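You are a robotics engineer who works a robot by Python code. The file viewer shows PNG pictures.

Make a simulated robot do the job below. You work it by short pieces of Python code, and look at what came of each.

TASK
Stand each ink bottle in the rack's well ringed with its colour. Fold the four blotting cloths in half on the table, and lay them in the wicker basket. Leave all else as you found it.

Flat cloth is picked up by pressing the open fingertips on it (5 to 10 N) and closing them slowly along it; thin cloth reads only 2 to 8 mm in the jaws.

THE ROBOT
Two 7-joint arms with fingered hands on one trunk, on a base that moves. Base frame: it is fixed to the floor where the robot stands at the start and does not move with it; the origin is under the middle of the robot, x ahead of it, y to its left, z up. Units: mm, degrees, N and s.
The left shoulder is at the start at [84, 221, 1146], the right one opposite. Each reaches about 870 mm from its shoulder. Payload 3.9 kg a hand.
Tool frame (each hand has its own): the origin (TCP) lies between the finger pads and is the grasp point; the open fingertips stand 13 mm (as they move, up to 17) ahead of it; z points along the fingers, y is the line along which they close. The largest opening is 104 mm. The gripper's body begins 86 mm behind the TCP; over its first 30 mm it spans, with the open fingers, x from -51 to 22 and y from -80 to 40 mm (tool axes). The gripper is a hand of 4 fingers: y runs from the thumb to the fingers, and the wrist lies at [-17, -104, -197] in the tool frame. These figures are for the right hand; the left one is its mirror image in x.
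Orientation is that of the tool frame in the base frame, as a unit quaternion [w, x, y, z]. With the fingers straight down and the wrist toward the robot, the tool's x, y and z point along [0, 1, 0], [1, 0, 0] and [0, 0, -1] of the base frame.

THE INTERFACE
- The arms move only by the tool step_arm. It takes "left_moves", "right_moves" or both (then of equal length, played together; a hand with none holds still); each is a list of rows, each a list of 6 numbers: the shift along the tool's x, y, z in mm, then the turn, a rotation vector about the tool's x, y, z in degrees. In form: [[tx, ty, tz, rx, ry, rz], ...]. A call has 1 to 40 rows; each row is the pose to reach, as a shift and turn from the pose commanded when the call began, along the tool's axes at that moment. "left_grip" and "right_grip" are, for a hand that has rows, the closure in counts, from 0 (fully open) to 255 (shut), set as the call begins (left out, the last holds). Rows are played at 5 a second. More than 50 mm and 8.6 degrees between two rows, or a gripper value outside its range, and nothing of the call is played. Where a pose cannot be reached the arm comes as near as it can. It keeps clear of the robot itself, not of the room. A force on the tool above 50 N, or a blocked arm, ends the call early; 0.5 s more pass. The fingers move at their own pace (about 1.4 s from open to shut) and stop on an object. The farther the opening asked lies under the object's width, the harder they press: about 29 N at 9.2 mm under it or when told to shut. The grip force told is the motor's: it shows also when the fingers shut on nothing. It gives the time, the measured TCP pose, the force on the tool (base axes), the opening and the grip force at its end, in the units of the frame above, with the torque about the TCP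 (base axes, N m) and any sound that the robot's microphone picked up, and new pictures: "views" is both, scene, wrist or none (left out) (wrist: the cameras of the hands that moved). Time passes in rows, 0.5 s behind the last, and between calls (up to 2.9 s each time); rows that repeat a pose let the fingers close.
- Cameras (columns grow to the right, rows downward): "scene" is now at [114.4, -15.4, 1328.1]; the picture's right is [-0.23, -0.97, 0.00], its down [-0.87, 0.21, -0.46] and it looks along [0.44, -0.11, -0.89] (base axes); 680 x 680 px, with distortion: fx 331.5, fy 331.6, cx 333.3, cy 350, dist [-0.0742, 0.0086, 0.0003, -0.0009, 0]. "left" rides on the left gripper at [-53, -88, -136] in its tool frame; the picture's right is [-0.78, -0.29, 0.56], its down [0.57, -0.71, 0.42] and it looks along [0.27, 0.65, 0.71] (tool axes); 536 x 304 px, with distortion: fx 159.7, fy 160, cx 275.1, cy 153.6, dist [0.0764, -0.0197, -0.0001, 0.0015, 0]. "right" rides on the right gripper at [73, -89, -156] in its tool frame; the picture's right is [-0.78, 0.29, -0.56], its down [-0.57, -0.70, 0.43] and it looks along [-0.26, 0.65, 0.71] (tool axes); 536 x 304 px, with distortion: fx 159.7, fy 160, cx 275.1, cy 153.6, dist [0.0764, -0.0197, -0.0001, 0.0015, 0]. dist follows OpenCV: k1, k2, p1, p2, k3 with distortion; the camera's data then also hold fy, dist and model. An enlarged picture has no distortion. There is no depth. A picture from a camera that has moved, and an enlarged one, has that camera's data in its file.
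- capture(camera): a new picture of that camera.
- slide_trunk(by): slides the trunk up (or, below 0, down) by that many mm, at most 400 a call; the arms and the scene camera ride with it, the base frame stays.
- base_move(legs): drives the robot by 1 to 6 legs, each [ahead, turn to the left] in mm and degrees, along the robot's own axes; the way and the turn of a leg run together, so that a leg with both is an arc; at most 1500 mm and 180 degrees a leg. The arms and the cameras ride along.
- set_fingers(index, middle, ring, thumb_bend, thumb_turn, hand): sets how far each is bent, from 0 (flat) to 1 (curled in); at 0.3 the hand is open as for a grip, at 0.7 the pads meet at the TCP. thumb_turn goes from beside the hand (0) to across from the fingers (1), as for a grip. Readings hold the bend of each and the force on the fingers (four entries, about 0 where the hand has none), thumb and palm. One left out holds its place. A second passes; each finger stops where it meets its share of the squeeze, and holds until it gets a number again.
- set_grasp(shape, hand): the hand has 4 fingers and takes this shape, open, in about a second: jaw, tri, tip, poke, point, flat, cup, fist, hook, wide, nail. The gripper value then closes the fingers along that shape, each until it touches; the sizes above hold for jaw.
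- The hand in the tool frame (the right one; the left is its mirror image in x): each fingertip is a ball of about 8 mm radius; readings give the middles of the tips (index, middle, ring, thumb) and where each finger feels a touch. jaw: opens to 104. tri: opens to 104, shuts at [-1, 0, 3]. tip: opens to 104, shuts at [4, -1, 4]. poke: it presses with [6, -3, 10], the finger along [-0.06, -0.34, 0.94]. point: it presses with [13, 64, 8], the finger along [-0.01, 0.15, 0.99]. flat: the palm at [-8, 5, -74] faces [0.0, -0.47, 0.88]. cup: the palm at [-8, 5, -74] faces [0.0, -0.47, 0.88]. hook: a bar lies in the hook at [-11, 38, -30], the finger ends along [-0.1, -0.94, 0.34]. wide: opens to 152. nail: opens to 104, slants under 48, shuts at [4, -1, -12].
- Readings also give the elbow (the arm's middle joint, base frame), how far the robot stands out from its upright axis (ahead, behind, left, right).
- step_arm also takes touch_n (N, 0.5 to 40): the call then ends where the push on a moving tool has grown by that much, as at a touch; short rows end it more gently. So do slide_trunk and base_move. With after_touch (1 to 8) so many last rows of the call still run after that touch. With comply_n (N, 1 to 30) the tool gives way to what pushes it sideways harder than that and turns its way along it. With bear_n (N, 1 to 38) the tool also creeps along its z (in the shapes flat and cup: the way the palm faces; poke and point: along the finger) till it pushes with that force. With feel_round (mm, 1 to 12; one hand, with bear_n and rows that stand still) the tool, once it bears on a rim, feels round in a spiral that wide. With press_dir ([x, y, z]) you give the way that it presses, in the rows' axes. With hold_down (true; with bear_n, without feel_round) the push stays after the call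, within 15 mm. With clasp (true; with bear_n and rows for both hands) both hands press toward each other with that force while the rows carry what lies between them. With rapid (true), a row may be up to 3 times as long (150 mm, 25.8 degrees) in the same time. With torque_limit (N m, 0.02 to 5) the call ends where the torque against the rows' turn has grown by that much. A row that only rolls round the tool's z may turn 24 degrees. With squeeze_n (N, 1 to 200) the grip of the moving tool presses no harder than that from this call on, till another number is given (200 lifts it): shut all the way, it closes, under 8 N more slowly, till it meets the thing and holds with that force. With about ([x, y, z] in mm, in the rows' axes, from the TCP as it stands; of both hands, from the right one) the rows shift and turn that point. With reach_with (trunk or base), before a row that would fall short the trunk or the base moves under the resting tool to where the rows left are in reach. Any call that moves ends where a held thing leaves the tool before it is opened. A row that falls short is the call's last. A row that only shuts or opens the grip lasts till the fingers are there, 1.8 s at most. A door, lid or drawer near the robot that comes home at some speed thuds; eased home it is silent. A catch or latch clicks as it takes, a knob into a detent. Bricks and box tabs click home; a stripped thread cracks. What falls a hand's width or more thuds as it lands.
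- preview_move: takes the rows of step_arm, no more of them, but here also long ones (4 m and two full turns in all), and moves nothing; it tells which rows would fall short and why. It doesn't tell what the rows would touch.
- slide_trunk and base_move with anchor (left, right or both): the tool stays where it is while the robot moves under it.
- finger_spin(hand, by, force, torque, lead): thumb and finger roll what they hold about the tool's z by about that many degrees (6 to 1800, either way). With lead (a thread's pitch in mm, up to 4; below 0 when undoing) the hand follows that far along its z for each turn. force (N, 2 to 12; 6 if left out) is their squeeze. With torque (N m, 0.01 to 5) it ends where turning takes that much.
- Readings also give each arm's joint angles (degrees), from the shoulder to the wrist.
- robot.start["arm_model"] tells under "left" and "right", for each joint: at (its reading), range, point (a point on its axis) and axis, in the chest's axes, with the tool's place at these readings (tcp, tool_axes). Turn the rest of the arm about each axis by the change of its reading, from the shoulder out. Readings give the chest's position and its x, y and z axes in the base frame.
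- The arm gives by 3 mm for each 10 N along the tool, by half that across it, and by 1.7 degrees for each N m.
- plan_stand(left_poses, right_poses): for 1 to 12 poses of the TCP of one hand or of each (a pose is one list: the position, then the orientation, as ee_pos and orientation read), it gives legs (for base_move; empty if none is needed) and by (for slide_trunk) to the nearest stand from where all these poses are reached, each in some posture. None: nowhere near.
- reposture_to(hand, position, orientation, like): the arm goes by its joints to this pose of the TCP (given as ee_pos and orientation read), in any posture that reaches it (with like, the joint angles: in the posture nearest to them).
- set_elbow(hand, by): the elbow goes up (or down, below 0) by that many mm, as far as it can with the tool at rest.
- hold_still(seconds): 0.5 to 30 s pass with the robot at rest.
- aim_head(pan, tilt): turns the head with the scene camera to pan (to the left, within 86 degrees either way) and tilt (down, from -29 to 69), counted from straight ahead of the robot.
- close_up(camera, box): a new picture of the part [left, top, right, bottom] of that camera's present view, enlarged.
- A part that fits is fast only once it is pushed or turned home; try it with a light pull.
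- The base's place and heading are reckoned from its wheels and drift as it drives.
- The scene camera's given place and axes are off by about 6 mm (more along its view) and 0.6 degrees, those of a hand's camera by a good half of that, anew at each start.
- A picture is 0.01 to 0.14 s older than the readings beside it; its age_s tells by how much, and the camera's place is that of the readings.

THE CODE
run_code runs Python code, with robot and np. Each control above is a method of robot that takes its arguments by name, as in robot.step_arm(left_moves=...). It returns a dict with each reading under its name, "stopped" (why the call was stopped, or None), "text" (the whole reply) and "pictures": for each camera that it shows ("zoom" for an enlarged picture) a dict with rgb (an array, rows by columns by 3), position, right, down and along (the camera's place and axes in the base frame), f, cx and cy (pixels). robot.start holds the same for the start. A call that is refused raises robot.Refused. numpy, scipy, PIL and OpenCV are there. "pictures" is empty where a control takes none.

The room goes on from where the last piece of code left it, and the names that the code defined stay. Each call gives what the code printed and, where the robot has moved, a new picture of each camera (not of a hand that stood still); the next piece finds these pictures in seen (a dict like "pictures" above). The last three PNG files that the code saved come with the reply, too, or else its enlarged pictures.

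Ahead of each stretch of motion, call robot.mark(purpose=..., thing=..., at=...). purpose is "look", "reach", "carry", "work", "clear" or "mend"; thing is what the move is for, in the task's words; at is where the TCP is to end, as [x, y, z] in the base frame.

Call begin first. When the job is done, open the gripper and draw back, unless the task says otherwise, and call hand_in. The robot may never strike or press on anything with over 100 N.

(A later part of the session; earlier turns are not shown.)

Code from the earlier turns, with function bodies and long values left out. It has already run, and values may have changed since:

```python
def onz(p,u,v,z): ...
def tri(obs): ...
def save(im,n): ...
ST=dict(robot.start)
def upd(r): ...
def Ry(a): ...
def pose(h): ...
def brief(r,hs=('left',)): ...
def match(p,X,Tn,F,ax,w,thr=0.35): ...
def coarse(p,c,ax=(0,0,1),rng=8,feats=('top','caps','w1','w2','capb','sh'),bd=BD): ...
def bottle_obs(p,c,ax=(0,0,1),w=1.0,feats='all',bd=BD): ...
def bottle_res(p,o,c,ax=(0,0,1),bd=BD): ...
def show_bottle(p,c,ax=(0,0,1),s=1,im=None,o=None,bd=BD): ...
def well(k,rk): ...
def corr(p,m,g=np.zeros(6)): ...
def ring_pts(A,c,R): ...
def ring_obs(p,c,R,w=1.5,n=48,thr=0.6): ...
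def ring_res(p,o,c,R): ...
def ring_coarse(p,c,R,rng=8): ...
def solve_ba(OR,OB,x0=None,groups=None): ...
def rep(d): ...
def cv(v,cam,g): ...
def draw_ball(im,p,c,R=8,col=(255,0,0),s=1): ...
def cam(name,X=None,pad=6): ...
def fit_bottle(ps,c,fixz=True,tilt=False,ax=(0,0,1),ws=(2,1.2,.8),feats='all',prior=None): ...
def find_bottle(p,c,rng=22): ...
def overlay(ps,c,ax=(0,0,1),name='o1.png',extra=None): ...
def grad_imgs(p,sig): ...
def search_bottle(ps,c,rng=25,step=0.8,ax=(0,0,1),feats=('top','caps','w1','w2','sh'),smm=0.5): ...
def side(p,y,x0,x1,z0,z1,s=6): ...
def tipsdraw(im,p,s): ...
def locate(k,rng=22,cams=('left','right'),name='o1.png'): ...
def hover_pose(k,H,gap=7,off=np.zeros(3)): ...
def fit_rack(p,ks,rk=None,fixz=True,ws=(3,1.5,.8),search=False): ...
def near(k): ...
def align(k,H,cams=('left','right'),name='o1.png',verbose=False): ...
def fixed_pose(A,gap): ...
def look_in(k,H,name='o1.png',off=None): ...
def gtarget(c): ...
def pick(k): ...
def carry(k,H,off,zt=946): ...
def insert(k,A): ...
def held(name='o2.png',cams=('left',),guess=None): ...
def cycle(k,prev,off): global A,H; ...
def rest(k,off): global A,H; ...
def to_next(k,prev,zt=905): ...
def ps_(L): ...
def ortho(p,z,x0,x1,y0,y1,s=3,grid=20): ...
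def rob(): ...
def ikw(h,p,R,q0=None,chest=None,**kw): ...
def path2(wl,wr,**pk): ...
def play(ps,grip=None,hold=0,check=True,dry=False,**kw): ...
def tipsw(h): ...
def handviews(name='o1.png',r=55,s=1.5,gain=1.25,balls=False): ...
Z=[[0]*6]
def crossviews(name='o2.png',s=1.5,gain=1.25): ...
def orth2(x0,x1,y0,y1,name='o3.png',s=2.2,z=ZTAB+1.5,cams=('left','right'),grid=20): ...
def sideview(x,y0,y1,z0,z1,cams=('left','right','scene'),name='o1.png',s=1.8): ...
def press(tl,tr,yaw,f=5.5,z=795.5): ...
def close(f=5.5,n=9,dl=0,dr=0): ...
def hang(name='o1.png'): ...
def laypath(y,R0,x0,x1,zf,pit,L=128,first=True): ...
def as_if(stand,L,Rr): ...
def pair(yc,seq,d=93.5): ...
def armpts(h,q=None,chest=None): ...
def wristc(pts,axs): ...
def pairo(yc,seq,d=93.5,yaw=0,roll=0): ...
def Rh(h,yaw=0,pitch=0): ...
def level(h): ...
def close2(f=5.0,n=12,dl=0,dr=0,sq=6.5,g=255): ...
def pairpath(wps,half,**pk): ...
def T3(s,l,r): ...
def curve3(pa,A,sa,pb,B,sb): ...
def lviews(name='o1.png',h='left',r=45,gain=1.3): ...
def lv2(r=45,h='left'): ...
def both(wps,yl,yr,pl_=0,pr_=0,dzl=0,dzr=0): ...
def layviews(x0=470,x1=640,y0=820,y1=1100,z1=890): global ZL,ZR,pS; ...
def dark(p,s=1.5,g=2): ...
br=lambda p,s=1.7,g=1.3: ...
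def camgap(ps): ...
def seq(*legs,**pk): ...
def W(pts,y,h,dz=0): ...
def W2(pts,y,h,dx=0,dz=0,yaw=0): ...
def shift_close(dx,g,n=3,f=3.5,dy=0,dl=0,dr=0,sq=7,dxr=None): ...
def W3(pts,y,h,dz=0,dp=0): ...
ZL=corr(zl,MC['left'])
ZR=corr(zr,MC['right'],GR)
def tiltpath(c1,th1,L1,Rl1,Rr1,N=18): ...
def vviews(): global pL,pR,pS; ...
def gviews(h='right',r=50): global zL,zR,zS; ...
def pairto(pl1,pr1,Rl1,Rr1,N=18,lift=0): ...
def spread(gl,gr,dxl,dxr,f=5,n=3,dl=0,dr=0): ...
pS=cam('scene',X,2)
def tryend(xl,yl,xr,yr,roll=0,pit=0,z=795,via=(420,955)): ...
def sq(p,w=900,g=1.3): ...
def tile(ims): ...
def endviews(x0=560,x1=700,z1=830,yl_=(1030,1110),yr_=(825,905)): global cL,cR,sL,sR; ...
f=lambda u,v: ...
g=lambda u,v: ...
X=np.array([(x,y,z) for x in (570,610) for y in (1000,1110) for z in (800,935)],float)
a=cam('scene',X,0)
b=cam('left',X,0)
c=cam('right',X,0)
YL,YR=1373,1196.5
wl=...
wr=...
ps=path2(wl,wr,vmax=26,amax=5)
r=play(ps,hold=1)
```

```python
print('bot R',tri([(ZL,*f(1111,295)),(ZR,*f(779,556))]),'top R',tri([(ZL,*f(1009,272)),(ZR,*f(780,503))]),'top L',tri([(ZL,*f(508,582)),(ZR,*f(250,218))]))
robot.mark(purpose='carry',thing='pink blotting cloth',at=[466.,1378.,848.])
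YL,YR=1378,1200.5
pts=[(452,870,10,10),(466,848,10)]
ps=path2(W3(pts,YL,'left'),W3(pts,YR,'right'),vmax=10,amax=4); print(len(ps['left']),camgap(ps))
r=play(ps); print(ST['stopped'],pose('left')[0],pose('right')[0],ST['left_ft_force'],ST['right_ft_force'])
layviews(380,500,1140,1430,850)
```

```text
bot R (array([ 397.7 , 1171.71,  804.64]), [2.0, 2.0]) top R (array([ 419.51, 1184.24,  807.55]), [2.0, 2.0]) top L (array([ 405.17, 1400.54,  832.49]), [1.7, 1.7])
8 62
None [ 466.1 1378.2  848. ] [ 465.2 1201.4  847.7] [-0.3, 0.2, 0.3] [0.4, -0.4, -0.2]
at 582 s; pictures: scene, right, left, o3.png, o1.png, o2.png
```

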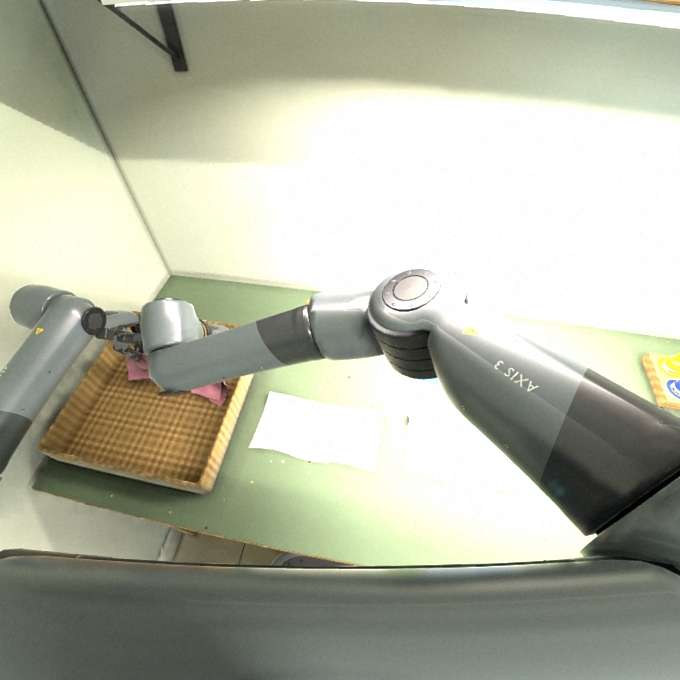

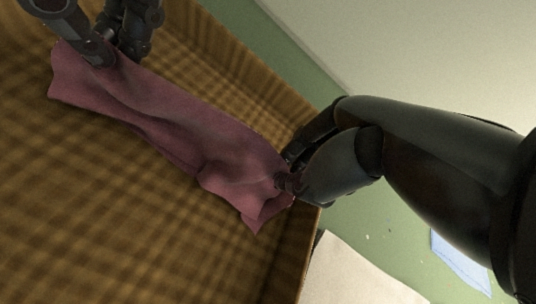

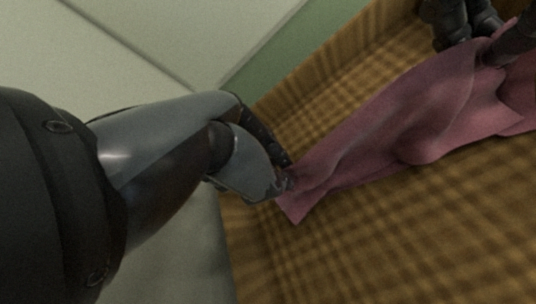

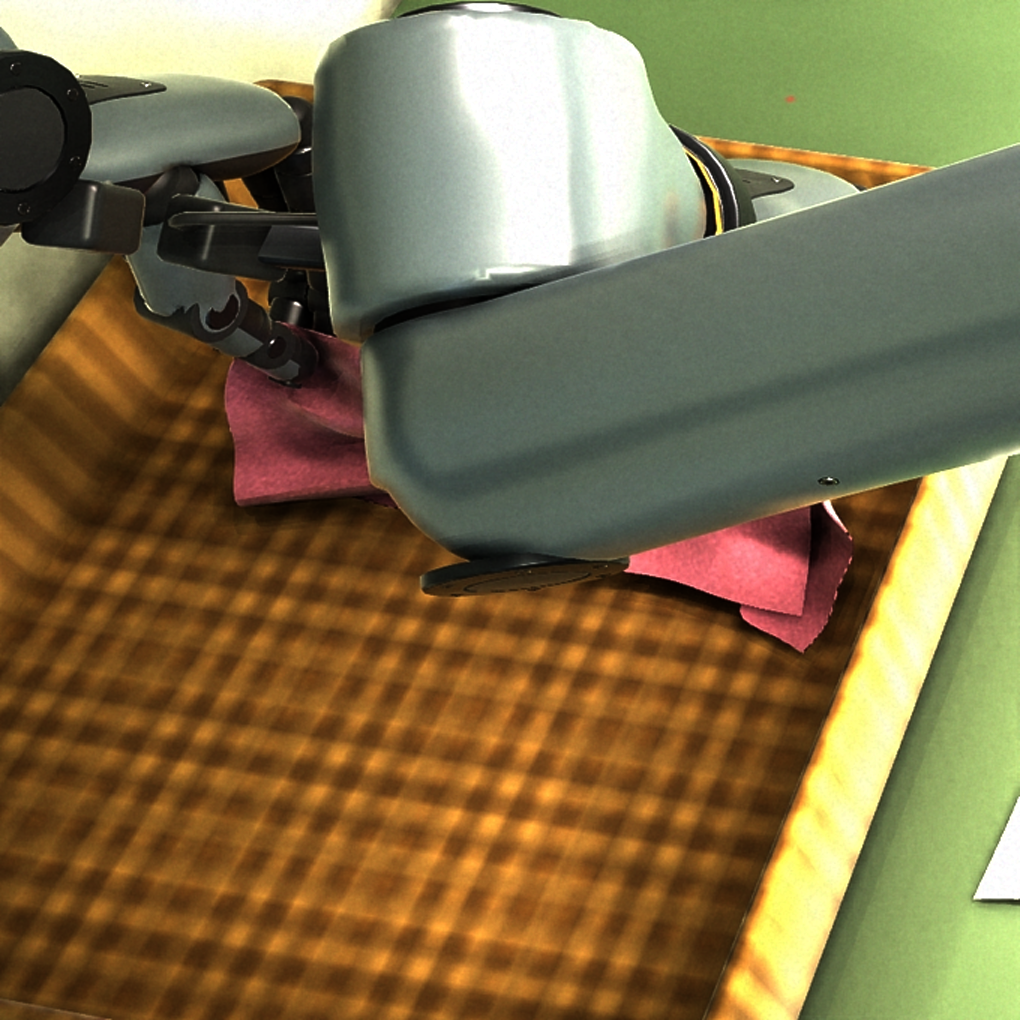

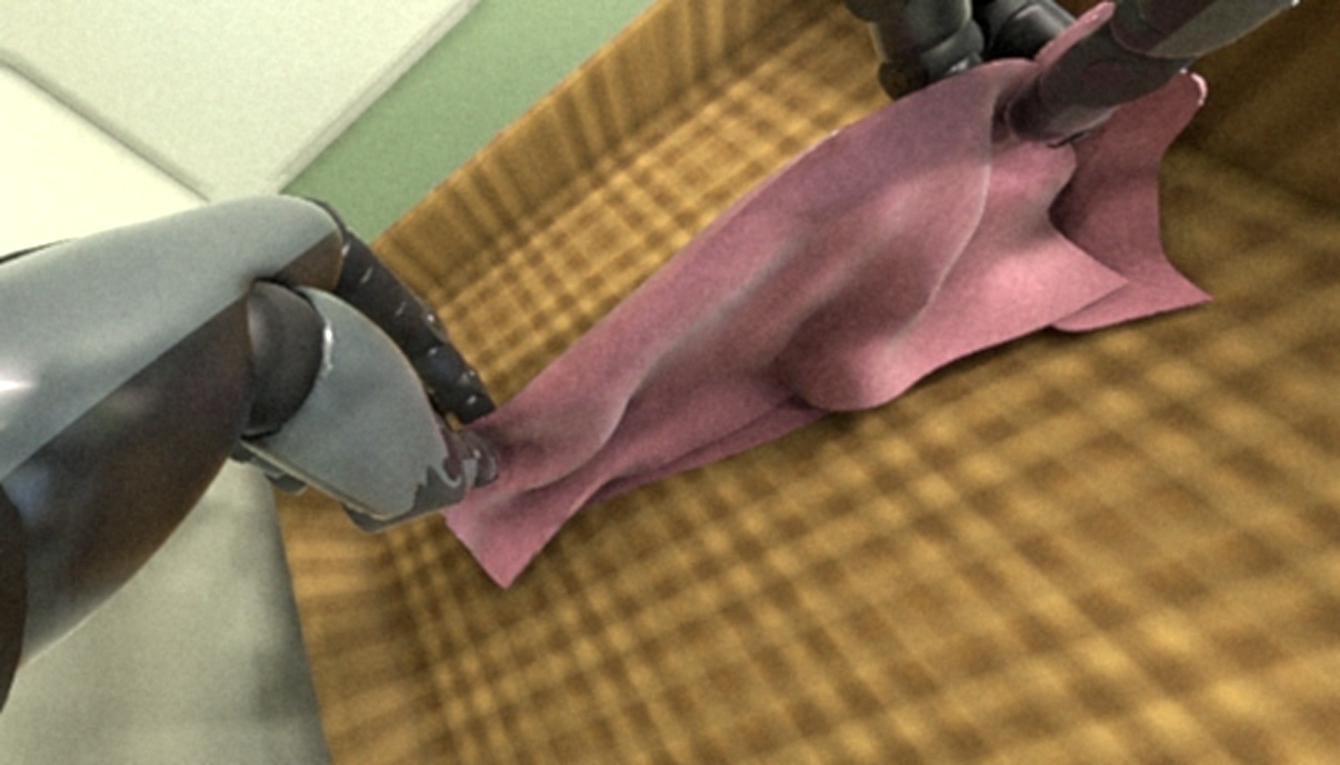

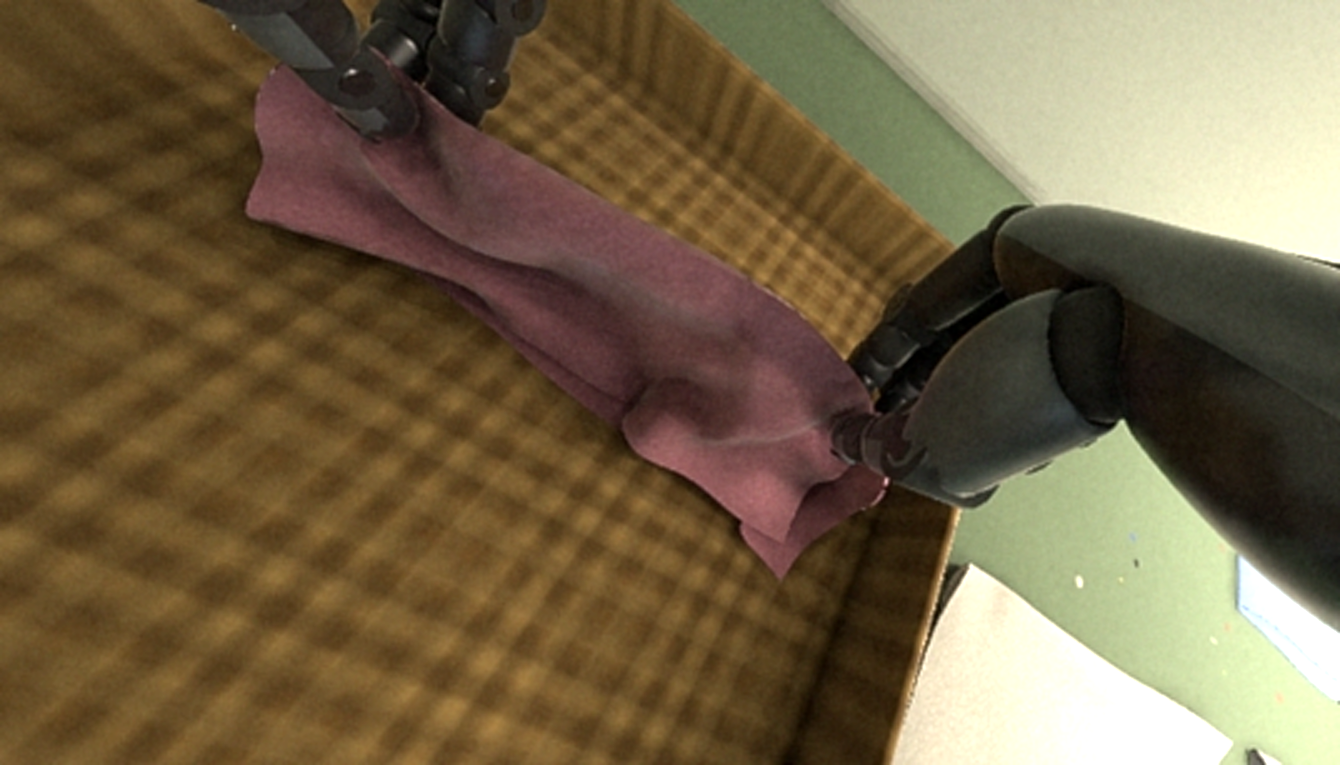

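```python
robot.mark(purpose='carry',thing='pink blotting cloth',at=[502.,1379.,806.])
ps=path2(W3([(487,832,10,12),(500,806,10)],1379.5,'left'),W3([(490,832,10,12),(506,806,10)],1200,'right'),vmax=12,amax=4); print(len(ps['left']),camgap(ps))
r=play(ps); print(ST['stopped'],pose('left')[0],pose('right')[0],ST['left_ft_force'],ST['right_ft_force'])
layviews(380,540,1140,1430,830)
```

```text
8 62
None [ 500.1 1378.3  805.9] [ 505.5 1200.   805.9] [0.2, 0.2, 0.3] [0.4, -0.3, 0.1]
at 584 s; pictures: scene, right, left, o3.png, o1.png, o2.png
```

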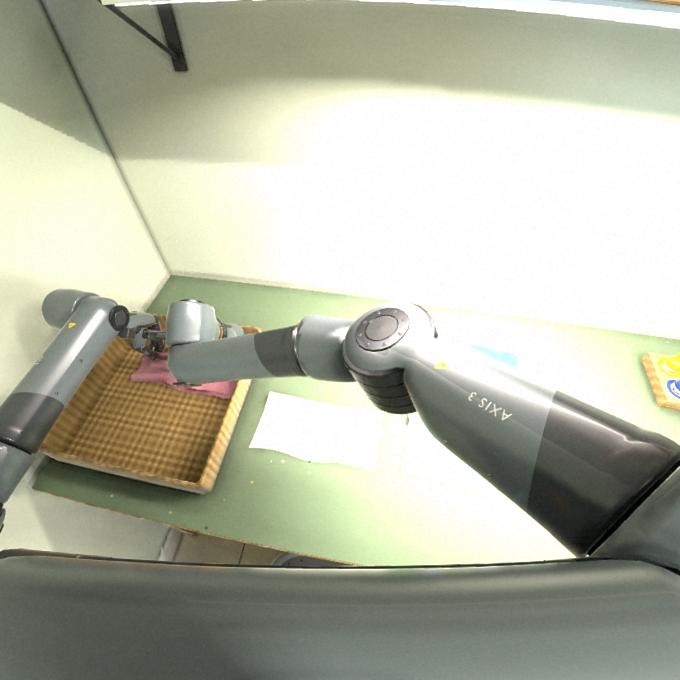

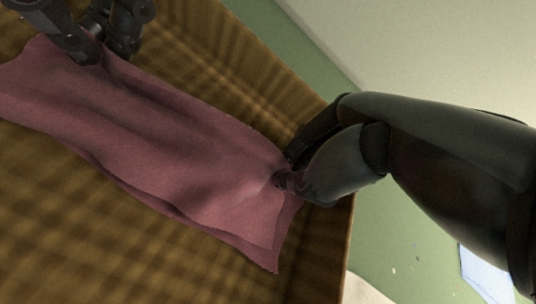

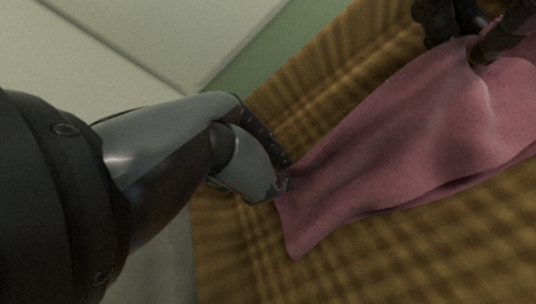

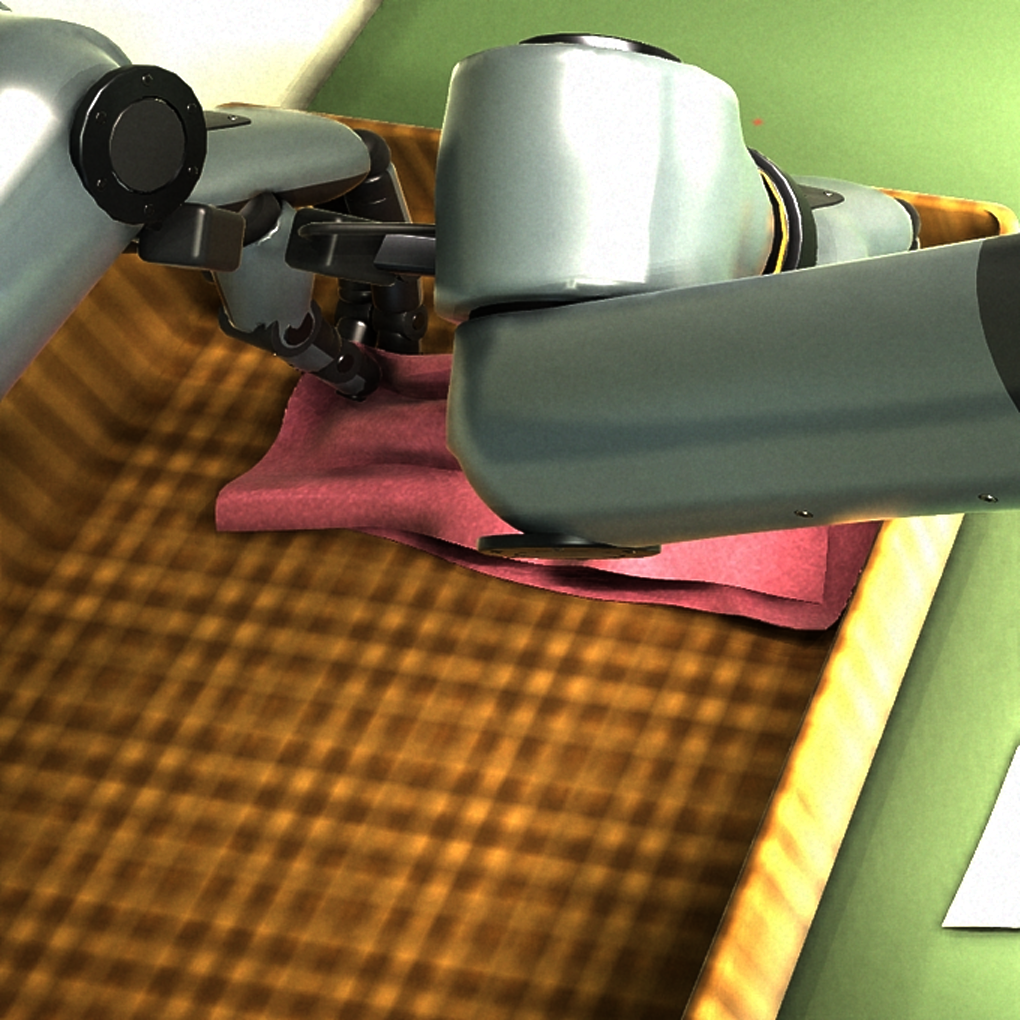

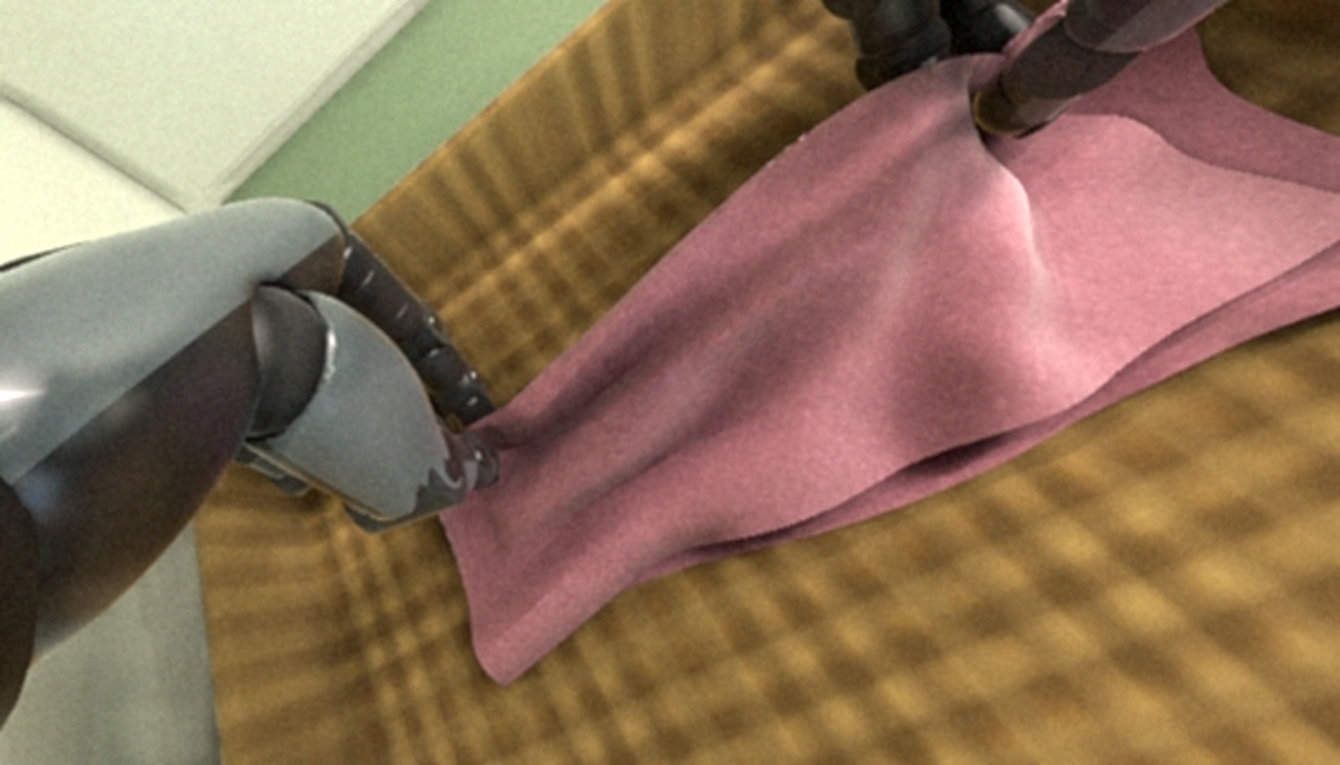

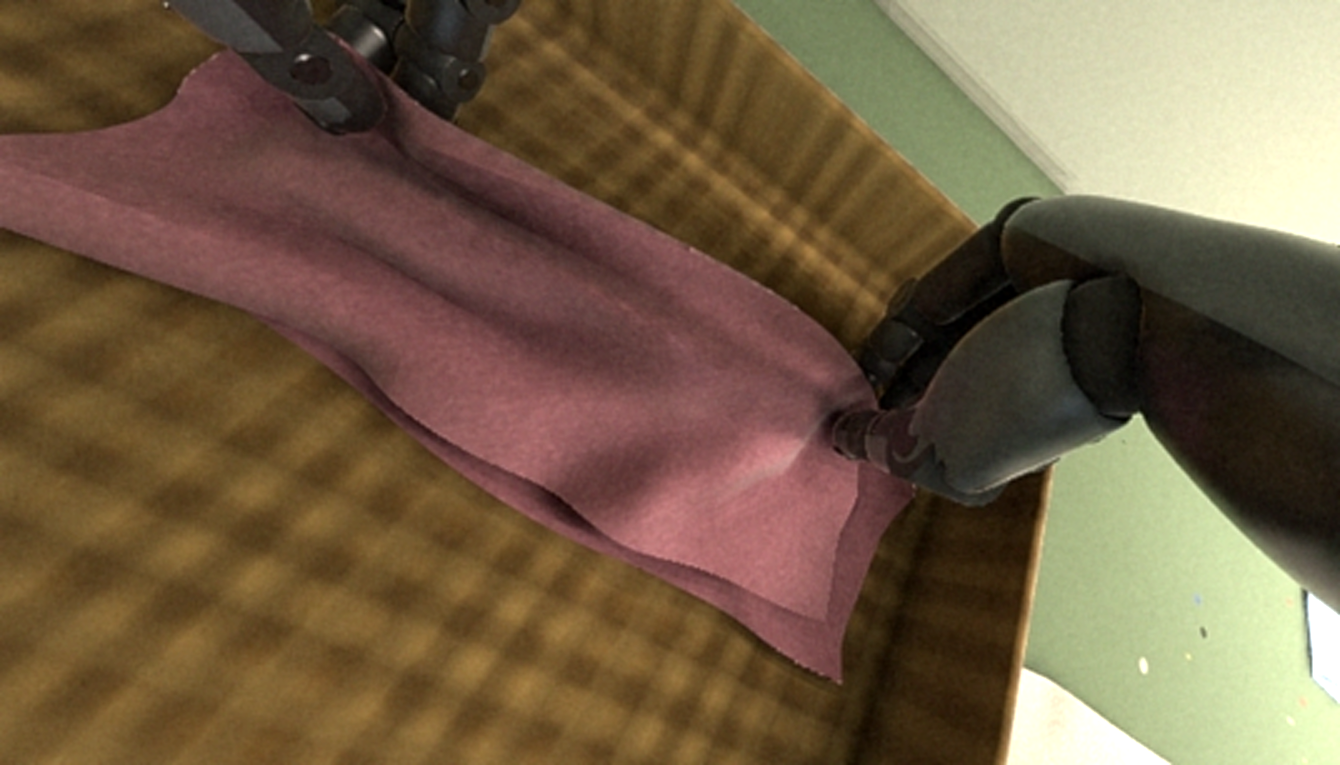

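```python
robot.mark(purpose='clear',thing='pink blotting cloth',at=[514.,1379.,875.])
def release(dl=(0,0),dr=(0,0),top=66,g=195,sw=28):
    pl,Rl=pose('left'); pr,Rr=pose('right'); ps={}
    for h,p,R,d in (('left',pl,Rl,dl),('right',pr,Rr,dr)):
        rows=[(2,0,0),(8,0,0),(14,0,1),(20,0,3),(sw-2,0,8),(sw,0,16),(sw-2,0,30),(sw-8,0,46),(sw-12,0,top-8),(sw-14,0,top)]
        ps[h]=[(p+np.array(r_,float)+np.array([d[0],d[1],0])*min(1,i/5),R) for i,r_ in enumerate(rows)]
    return play(ps,grip=g,squeeze_n=20)
r=release(dl=(0,2),dr=(0,-2)); print(ST['stopped'],pose('left')[0],pose('right')[0],ST['left_ft_force'],ST['right_ft_force'])
layviews(380,560,1140,1430,830)
orth2(380,590,1130,1450,'o3.png',s=2.2,z=787)
```

```text
Traceback (most recent call last):
  File "code227", line 9, in <module>
    r=release(dl=(0,2),dr=(0,-2)); print(ST['stopped'],pose('left')[0],pose('right')[0],ST['left_ft_force'],ST['right_ft_force'])
  File "code227", line 8, in release
    return play(ps,grip=g,squeeze_n=20)
  File "code52", line 25, in play
    if 'fall short' in t: raise RuntimeError(t)
                          ^^^^^^^^^^^^^^^^^^^^^
RuntimeError: right hand would fall short: row 3, 4, 5, 6 (row 3: the arm would meet the robot's body; short by 8.0 mm and 0.0 degrees; another posture of the arm reaches the last pose; with reach_with the robot looks for a place from which the rows are in reach)
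left fingertips at the last pose, as now bent (base frame): [[521.0, 1373.0, 867.0], [519.0, 1391.0, 867.0], [522.0, 1412.0, 935.0], [506.0, 1380.0, 871.0]]
right fingertips at the last pose, as now bent (base frame): [[530.0, 1205.0, 867.0], [528.0, 1186.0, 868.0], [528.0, 1166.0, 935.0], [514.0, 1198.0, 872.0]]
at 584 s; pictures: scene
```

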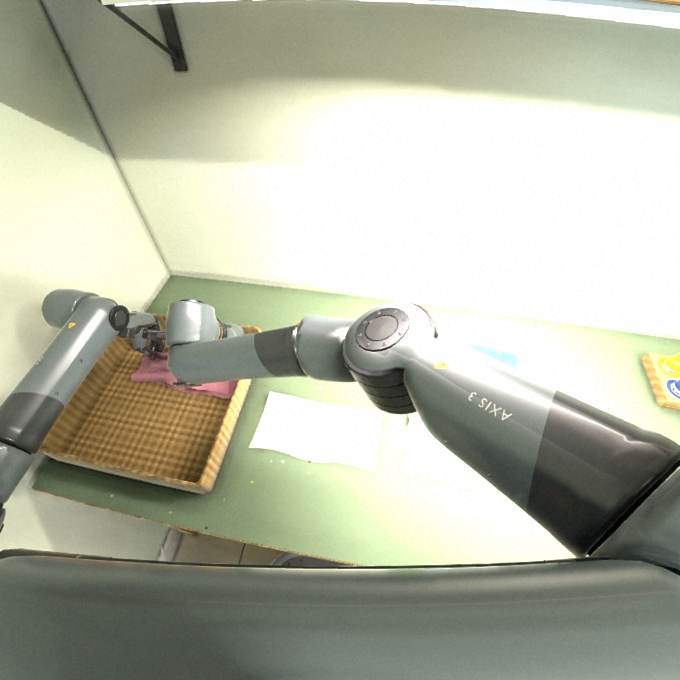

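```python
def release(dl=(0,0),dr=(0,0),top=66,g=195,sw=28,dp=0,dry=False):
    pl,Rl=pose('left'); pr,Rr=pose('right'); ps={}
    for h,p,R,d in (('left',pl,Rl,dl),('right',pr,Rr,dr)):
        rows=[(2,0,0),(8,0,0),(14,0,1),(20,0,3),(sw-2,0,8),(sw,0,16),(sw-2,0,30),(sw-8,0,46),(sw-12,0,top-8),(sw-14,0,top)]
        ps[h]=[(p+np.array(r_,float)+np.array([d[0],d[1],0])*min(1,i/5),Ry(dp*min(1,(i+1)/4))@R) for i,r_ in enumerate(rows)]
    return play(ps,grip=g,squeeze_n=20,dry=dry)
t=release(dl=(0,2),dr=(0,-2),dp=-10,dry=True); print(t)
if 'fall short' not in t:
    r=release(dl=(0,2),dr=(0,-2),dp=-10); print(ST['stopped'],pose('left')[0],pose('right')[0],ST['left_ft_force'],ST['right_ft_force'])
    layviews(380,560,1140,1430,830)
    orth2(380,590,1130,1450,'o3.png',s=2.2,z=787)
```

```text
every row is in reach
left fingertips at the last pose, as now bent (base frame): [[522.0, 1373.0, 868.0], [520.0, 1391.0, 868.0], [511.0, 1412.0, 935.0], [506.0, 1380.0, 870.0]]
right fingertips at the last pose, as now bent (base frame): [[531.0, 1205.0, 869.0], [529.0, 1186.0, 870.0], [516.0, 1166.0, 936.0], [514.0, 1198.0, 871.0]]
None [ 513.4 1380.5  872.1] [ 520.2 1197.3  872.1] [0.2, 0.1, 0.1] [0.5, -0.6, 0.0]
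at 587 s; pictures: scene, right, left, o1.png, o2.png, o3.png
```

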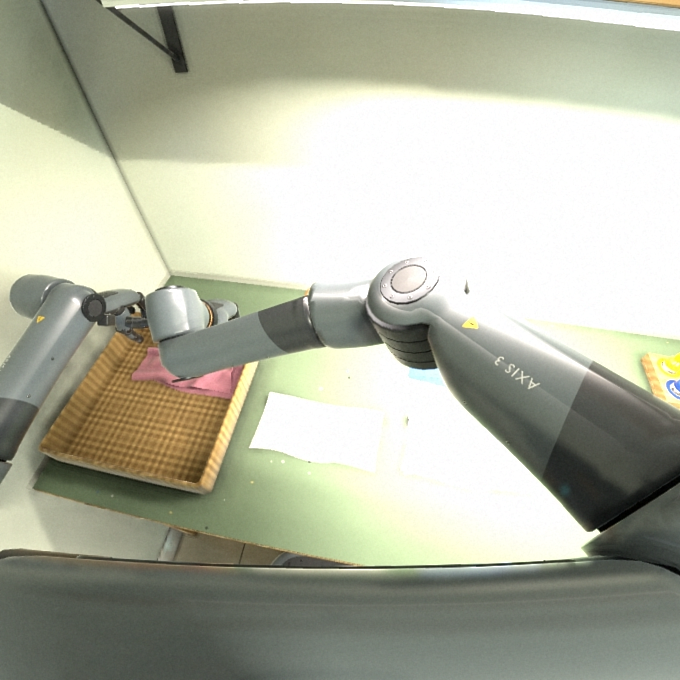

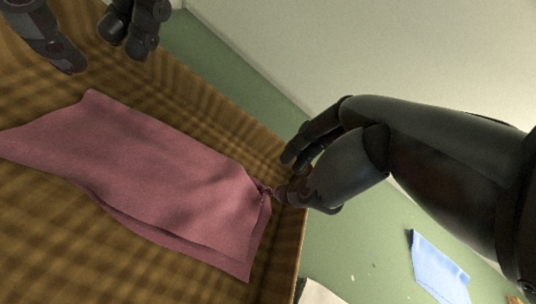

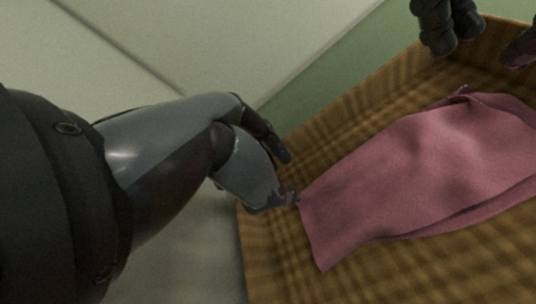

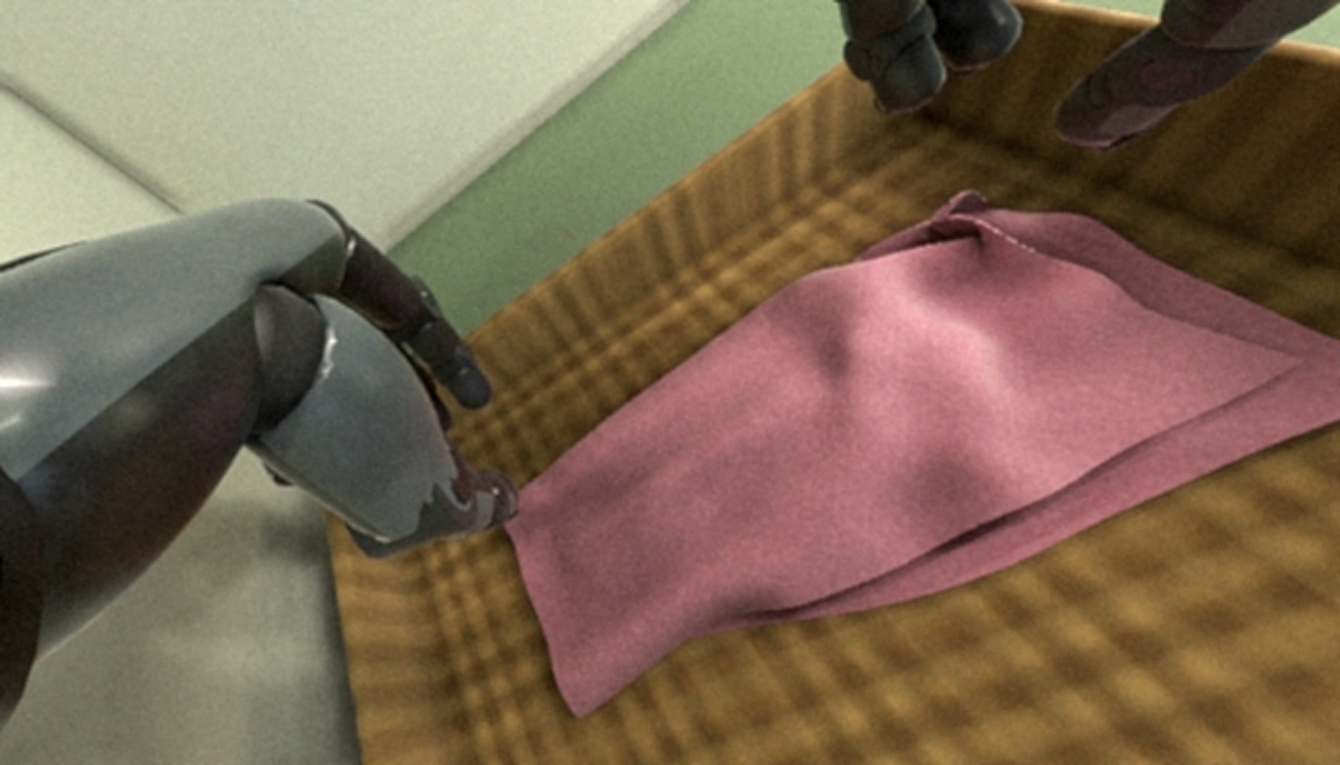

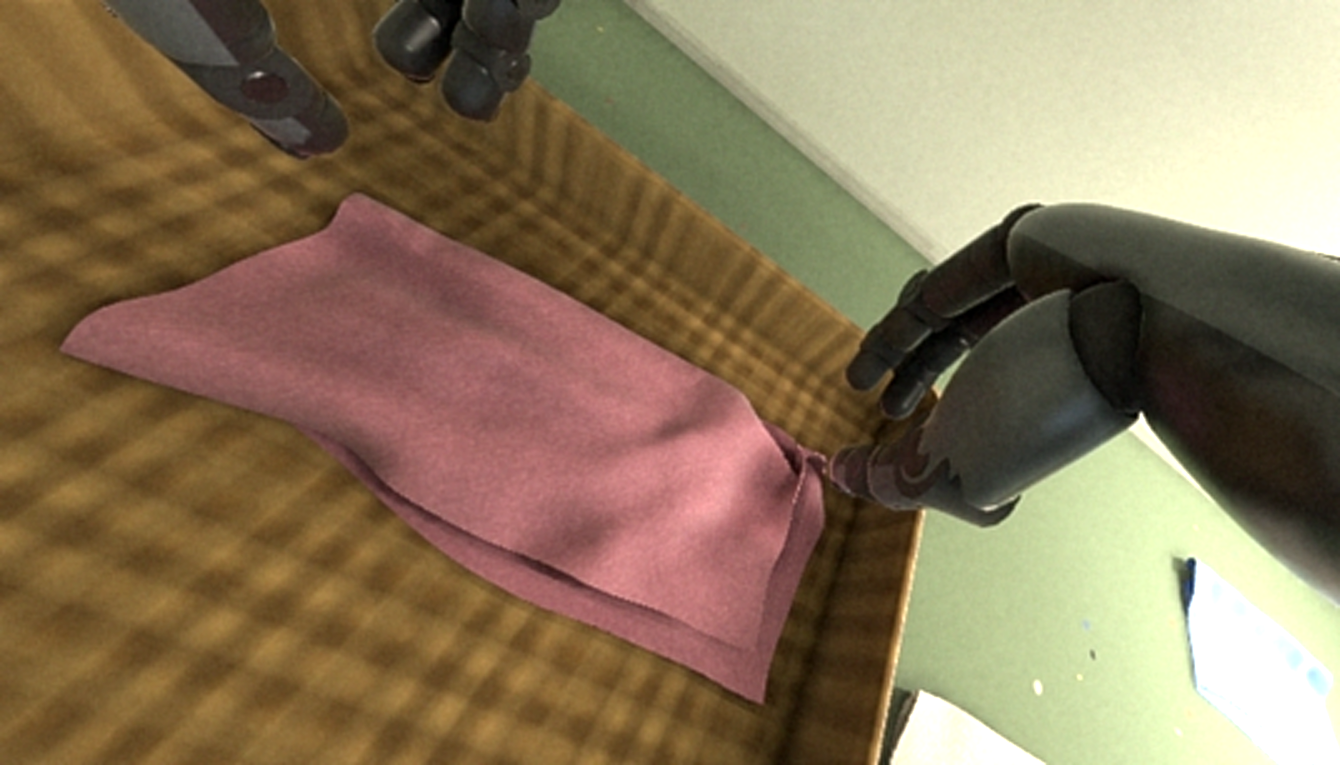

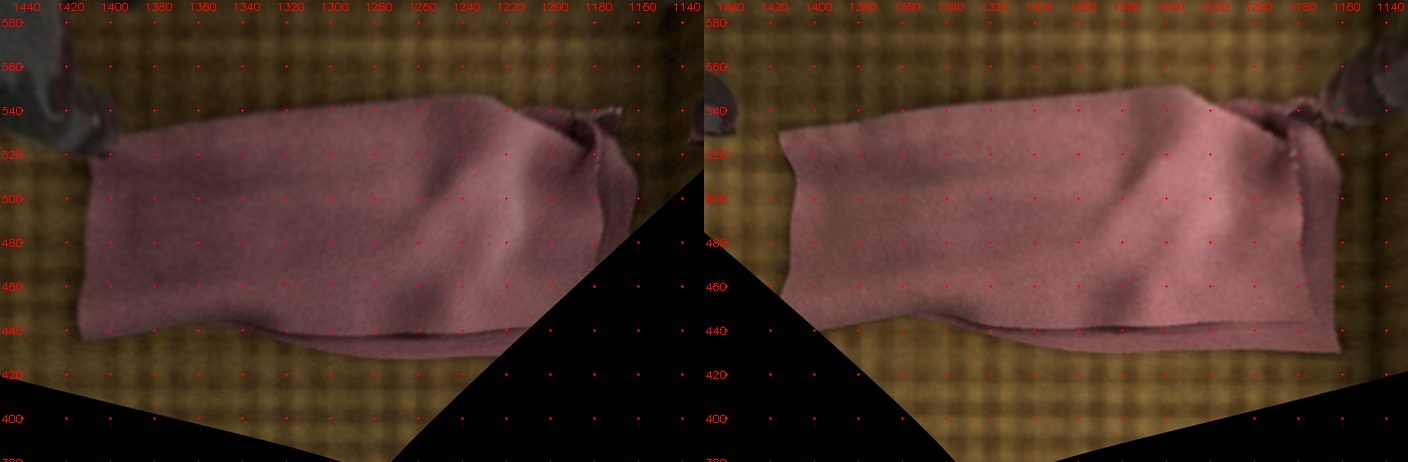

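```python
X=np.array([(x,y,z) for x in (420,545) for y in (1320,1425) for z in (783,805)],float)
a=cam('scene',X,0); b=cam('left',X,0); c=cam('right',X,0)
save(br(a,1.4,1.6),'o1.png'); save(br(b,2,1.7),'o2.png'); save(br(c,2,1.7),'o3.png')
print('corner',tri([(ZL,*f(580,718)),(ZR,*f(60,349))]))
print('crease L',tri([(ZL,*f(505,505)),(ZR,*f(352,194))]))
print('top R',tri([(ZL,*f(1305,360)),(ZR,*f(758,650))]))
```

```text
corner (array([ 436.4 , 1410.62,  786.51]), [2.0, 2.0])
crease L (array([ 512.85, 1394.52,  816.08]), [0.3, 0.3])
top R (array([ 444.64, 1168.92,  782.16]), [2.3, 2.3])
at 587 s; pictures: o1.png, o2.png, o3.png
```

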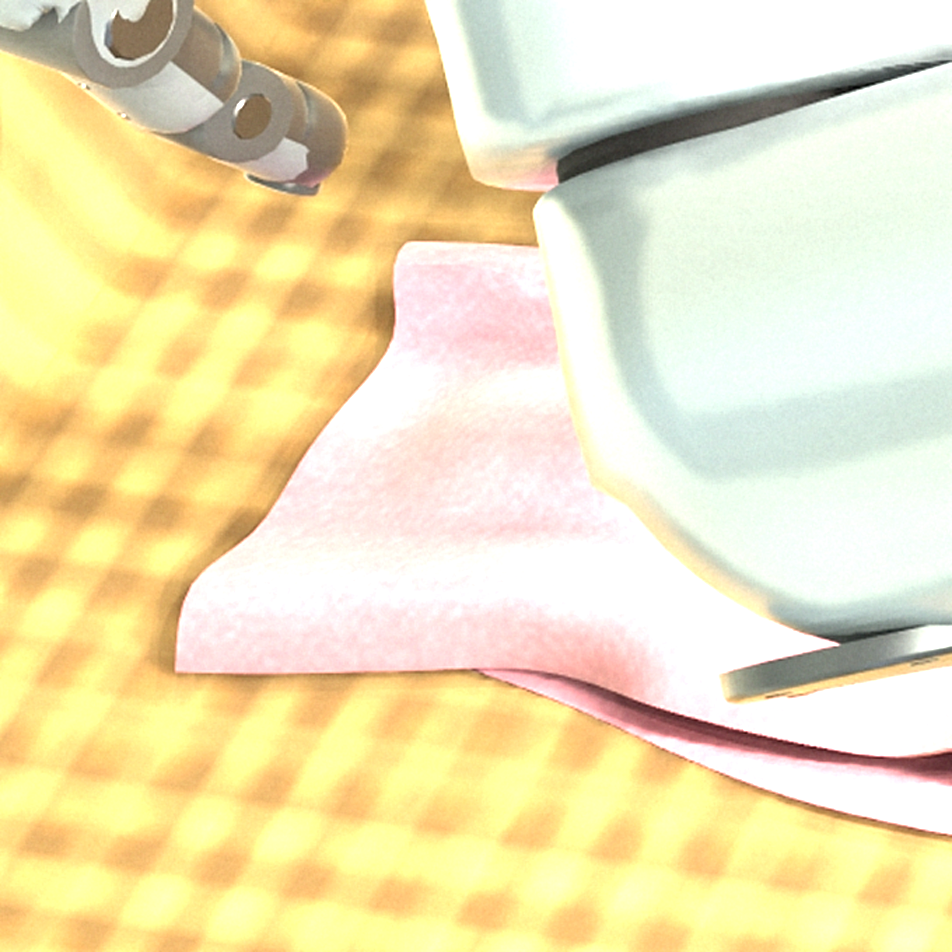

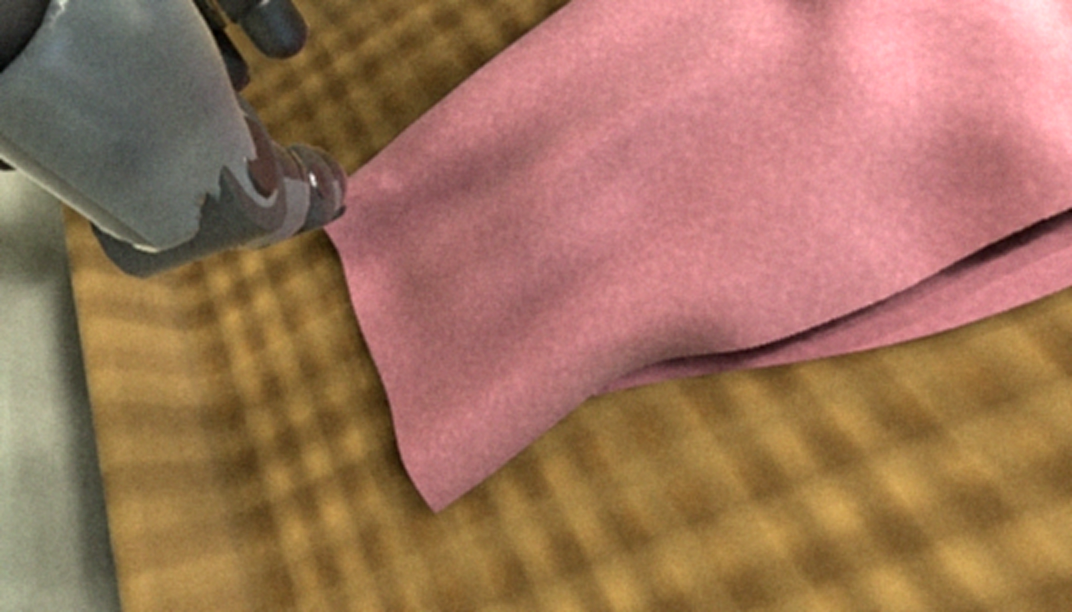

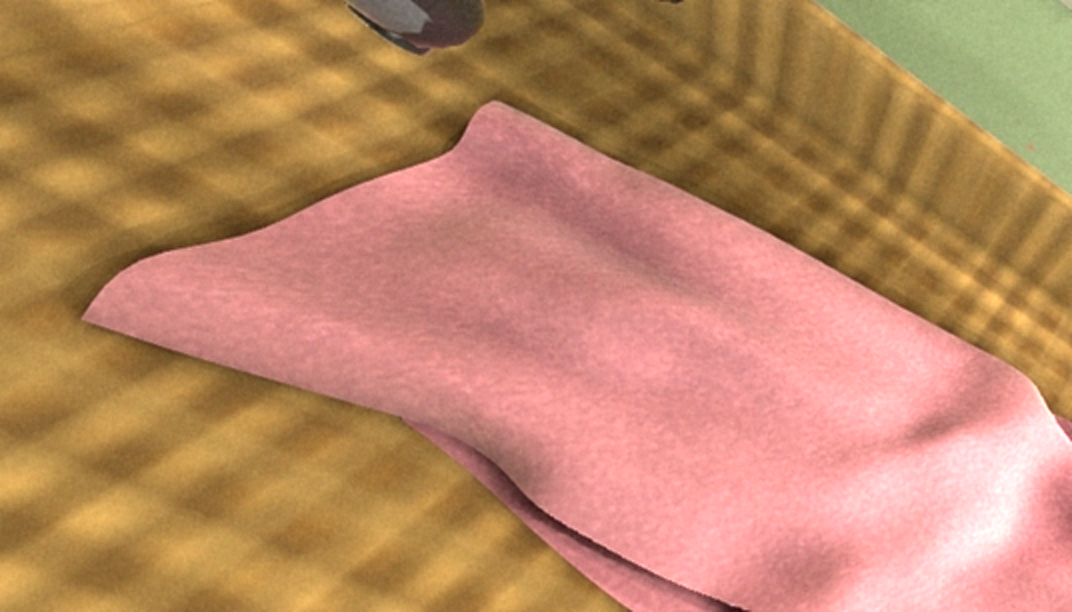

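```python
def moved(p,h,pos,R):
    p0,R0=pose(h); T=R@R0.T; q=dict(p)
    q['position']=np.array(pos)+T@(np.array(p['position'])-p0)
    for k in ('right','down','along'): q[k]=T@np.array(p[k])
    return q
A=moved(ZL,'left',(466.1,1378.2,848),Rh('left',0,10)); B=moved(ZL,'left',(500.1,1378.3,805.9),Rh('left',0,10))
print('at z848',[onz(A,*f(u,v),786).round()[:2].tolist() for u,v in ((590,503),(650,483),(740,452),(830,413),(1060,331),(1214,298))])
print('laid',[onz(B,*f(u,v),786).round()[:2].tolist() for u,v in ((505,686),(635,585),(760,550),(900,510),(1050,435),(1200,362),(1339,312))])
print('now',[onz(ZL,*f(u,v),786).round()[:2].tolist() for u,v in ((580,718),(700,635),(800,620),(900,603),(1050,545),(1200,478))])
print(ST['left_elbow'],ST['right_elbow'])
```

```text
at z848 [[440.0, 1360.0], [436.0, 1335.0], [430.0, 1301.0], [427.0, 1270.0], [416.0, 1206.0], [406.0, 1176.0]]
laid [[430.0, 1409.0], [439.0, 1355.0], [433.0, 1320.0], [428.0, 1286.0], [429.0, 1250.0], [429.0, 1220.0], [427.0, 1197.0]]
now [[434.0, 1411.0], [443.0, 1354.0], [435.0, 1322.0], [428.0, 1294.0], [427.0, 1252.0], [428.0, 1213.0]]
[68.0, 1334.1, 1041.0] [369.1, 846.0, 1183.0]
at 587 s; pictures: none, as the robot has not moved
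```

```python
robot.mark(purpose='mend',thing='pink blotting cloth',at=[476.,1384.,797.])
ps=path2([((478,1384,825),Rh('left',0,0),20),((476,1384,801),Rh('left',0,0))],[((484,1203,825),Rh('right',0,0),20),((482,1203,801),Rh('right',0,0))],vmax=18,amax=6)
print(camgap(ps),len(ps['left']))
r=play(ps,grip=210,squeeze_n=7)
r=upd(robot.step_arm(left_moves=Z*5,right_moves=Z*5,bear_n=2.5))
brief(r,('left','right')); print(level('left'),level('right')); print(tipsw('left').round(1)); print(tipsw('right').round(1))
crossviews('o2.png',gain=1.5); orth2(400,580,1130,1450,'o3.png',s=2.2,z=787)
```

```text
66 8
t=590.3 stopped=None
 left: pos [476.5, 1384.0, 798.7] q [0.008, 0.706, 0.708, -0.009] F [0.3, 0.3, 2.4] M [0.01, 0.05, -0.02] w 17.8 gf 0.1
   tips [[-7.9, 16.3, 4.1], [11.1, 18.1, 3.9], [30.6, -7.0, -53.9], [0.5, -18.7, 2.8]] ff [0.1, 0.0, 0.0, 0.0, 0.0, 0.1] j [-1.6, 47.1, -5.9, 97.4, 48.2, -52.4, -0.6]
 right: pos [482.5, 1203.2, 798.4] q [-0.011, 0.708, 0.706, 0.006] F [1.2, -0.2, 2.0] M [0.03, 0.04, 0.04] w 17.2 gf 3.6
   tips [[7.8, 13.8, 2.8], [-11.7, 15.1, 2.9], [-30.2, -7.2, -57.2], [-0.5, -10.5, 2.0]] ff [0.1, 0.0, 0.0, 0.0, 0.0, 0.0] j [77.6, -13.8, -104.2, 54.5, 47.2, -69.3, 114.4]
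  left_mean force: [0.25, 0.47, 1.56]
  right_mean force: [0.67, -0.6, 1.29]
  left joints allow a turn about the tool's z of: [110.0, -10.0]
  right joints allow a turn about the tool's z of: [0.0, -80.0]
-22.3 -27.2
[[ 492.8 1376.   794.8]
 [ 494.6 1395.1  794.5]
 [ 457.8 1384.4  795.9]]
[[ 496.3 1211.   795.7]
 [ 497.5 1191.5  795.1]
 [ 472.  1202.8  796.5]]
at 590 s; pictures: scene, right, left, o2.png, o3.png
```

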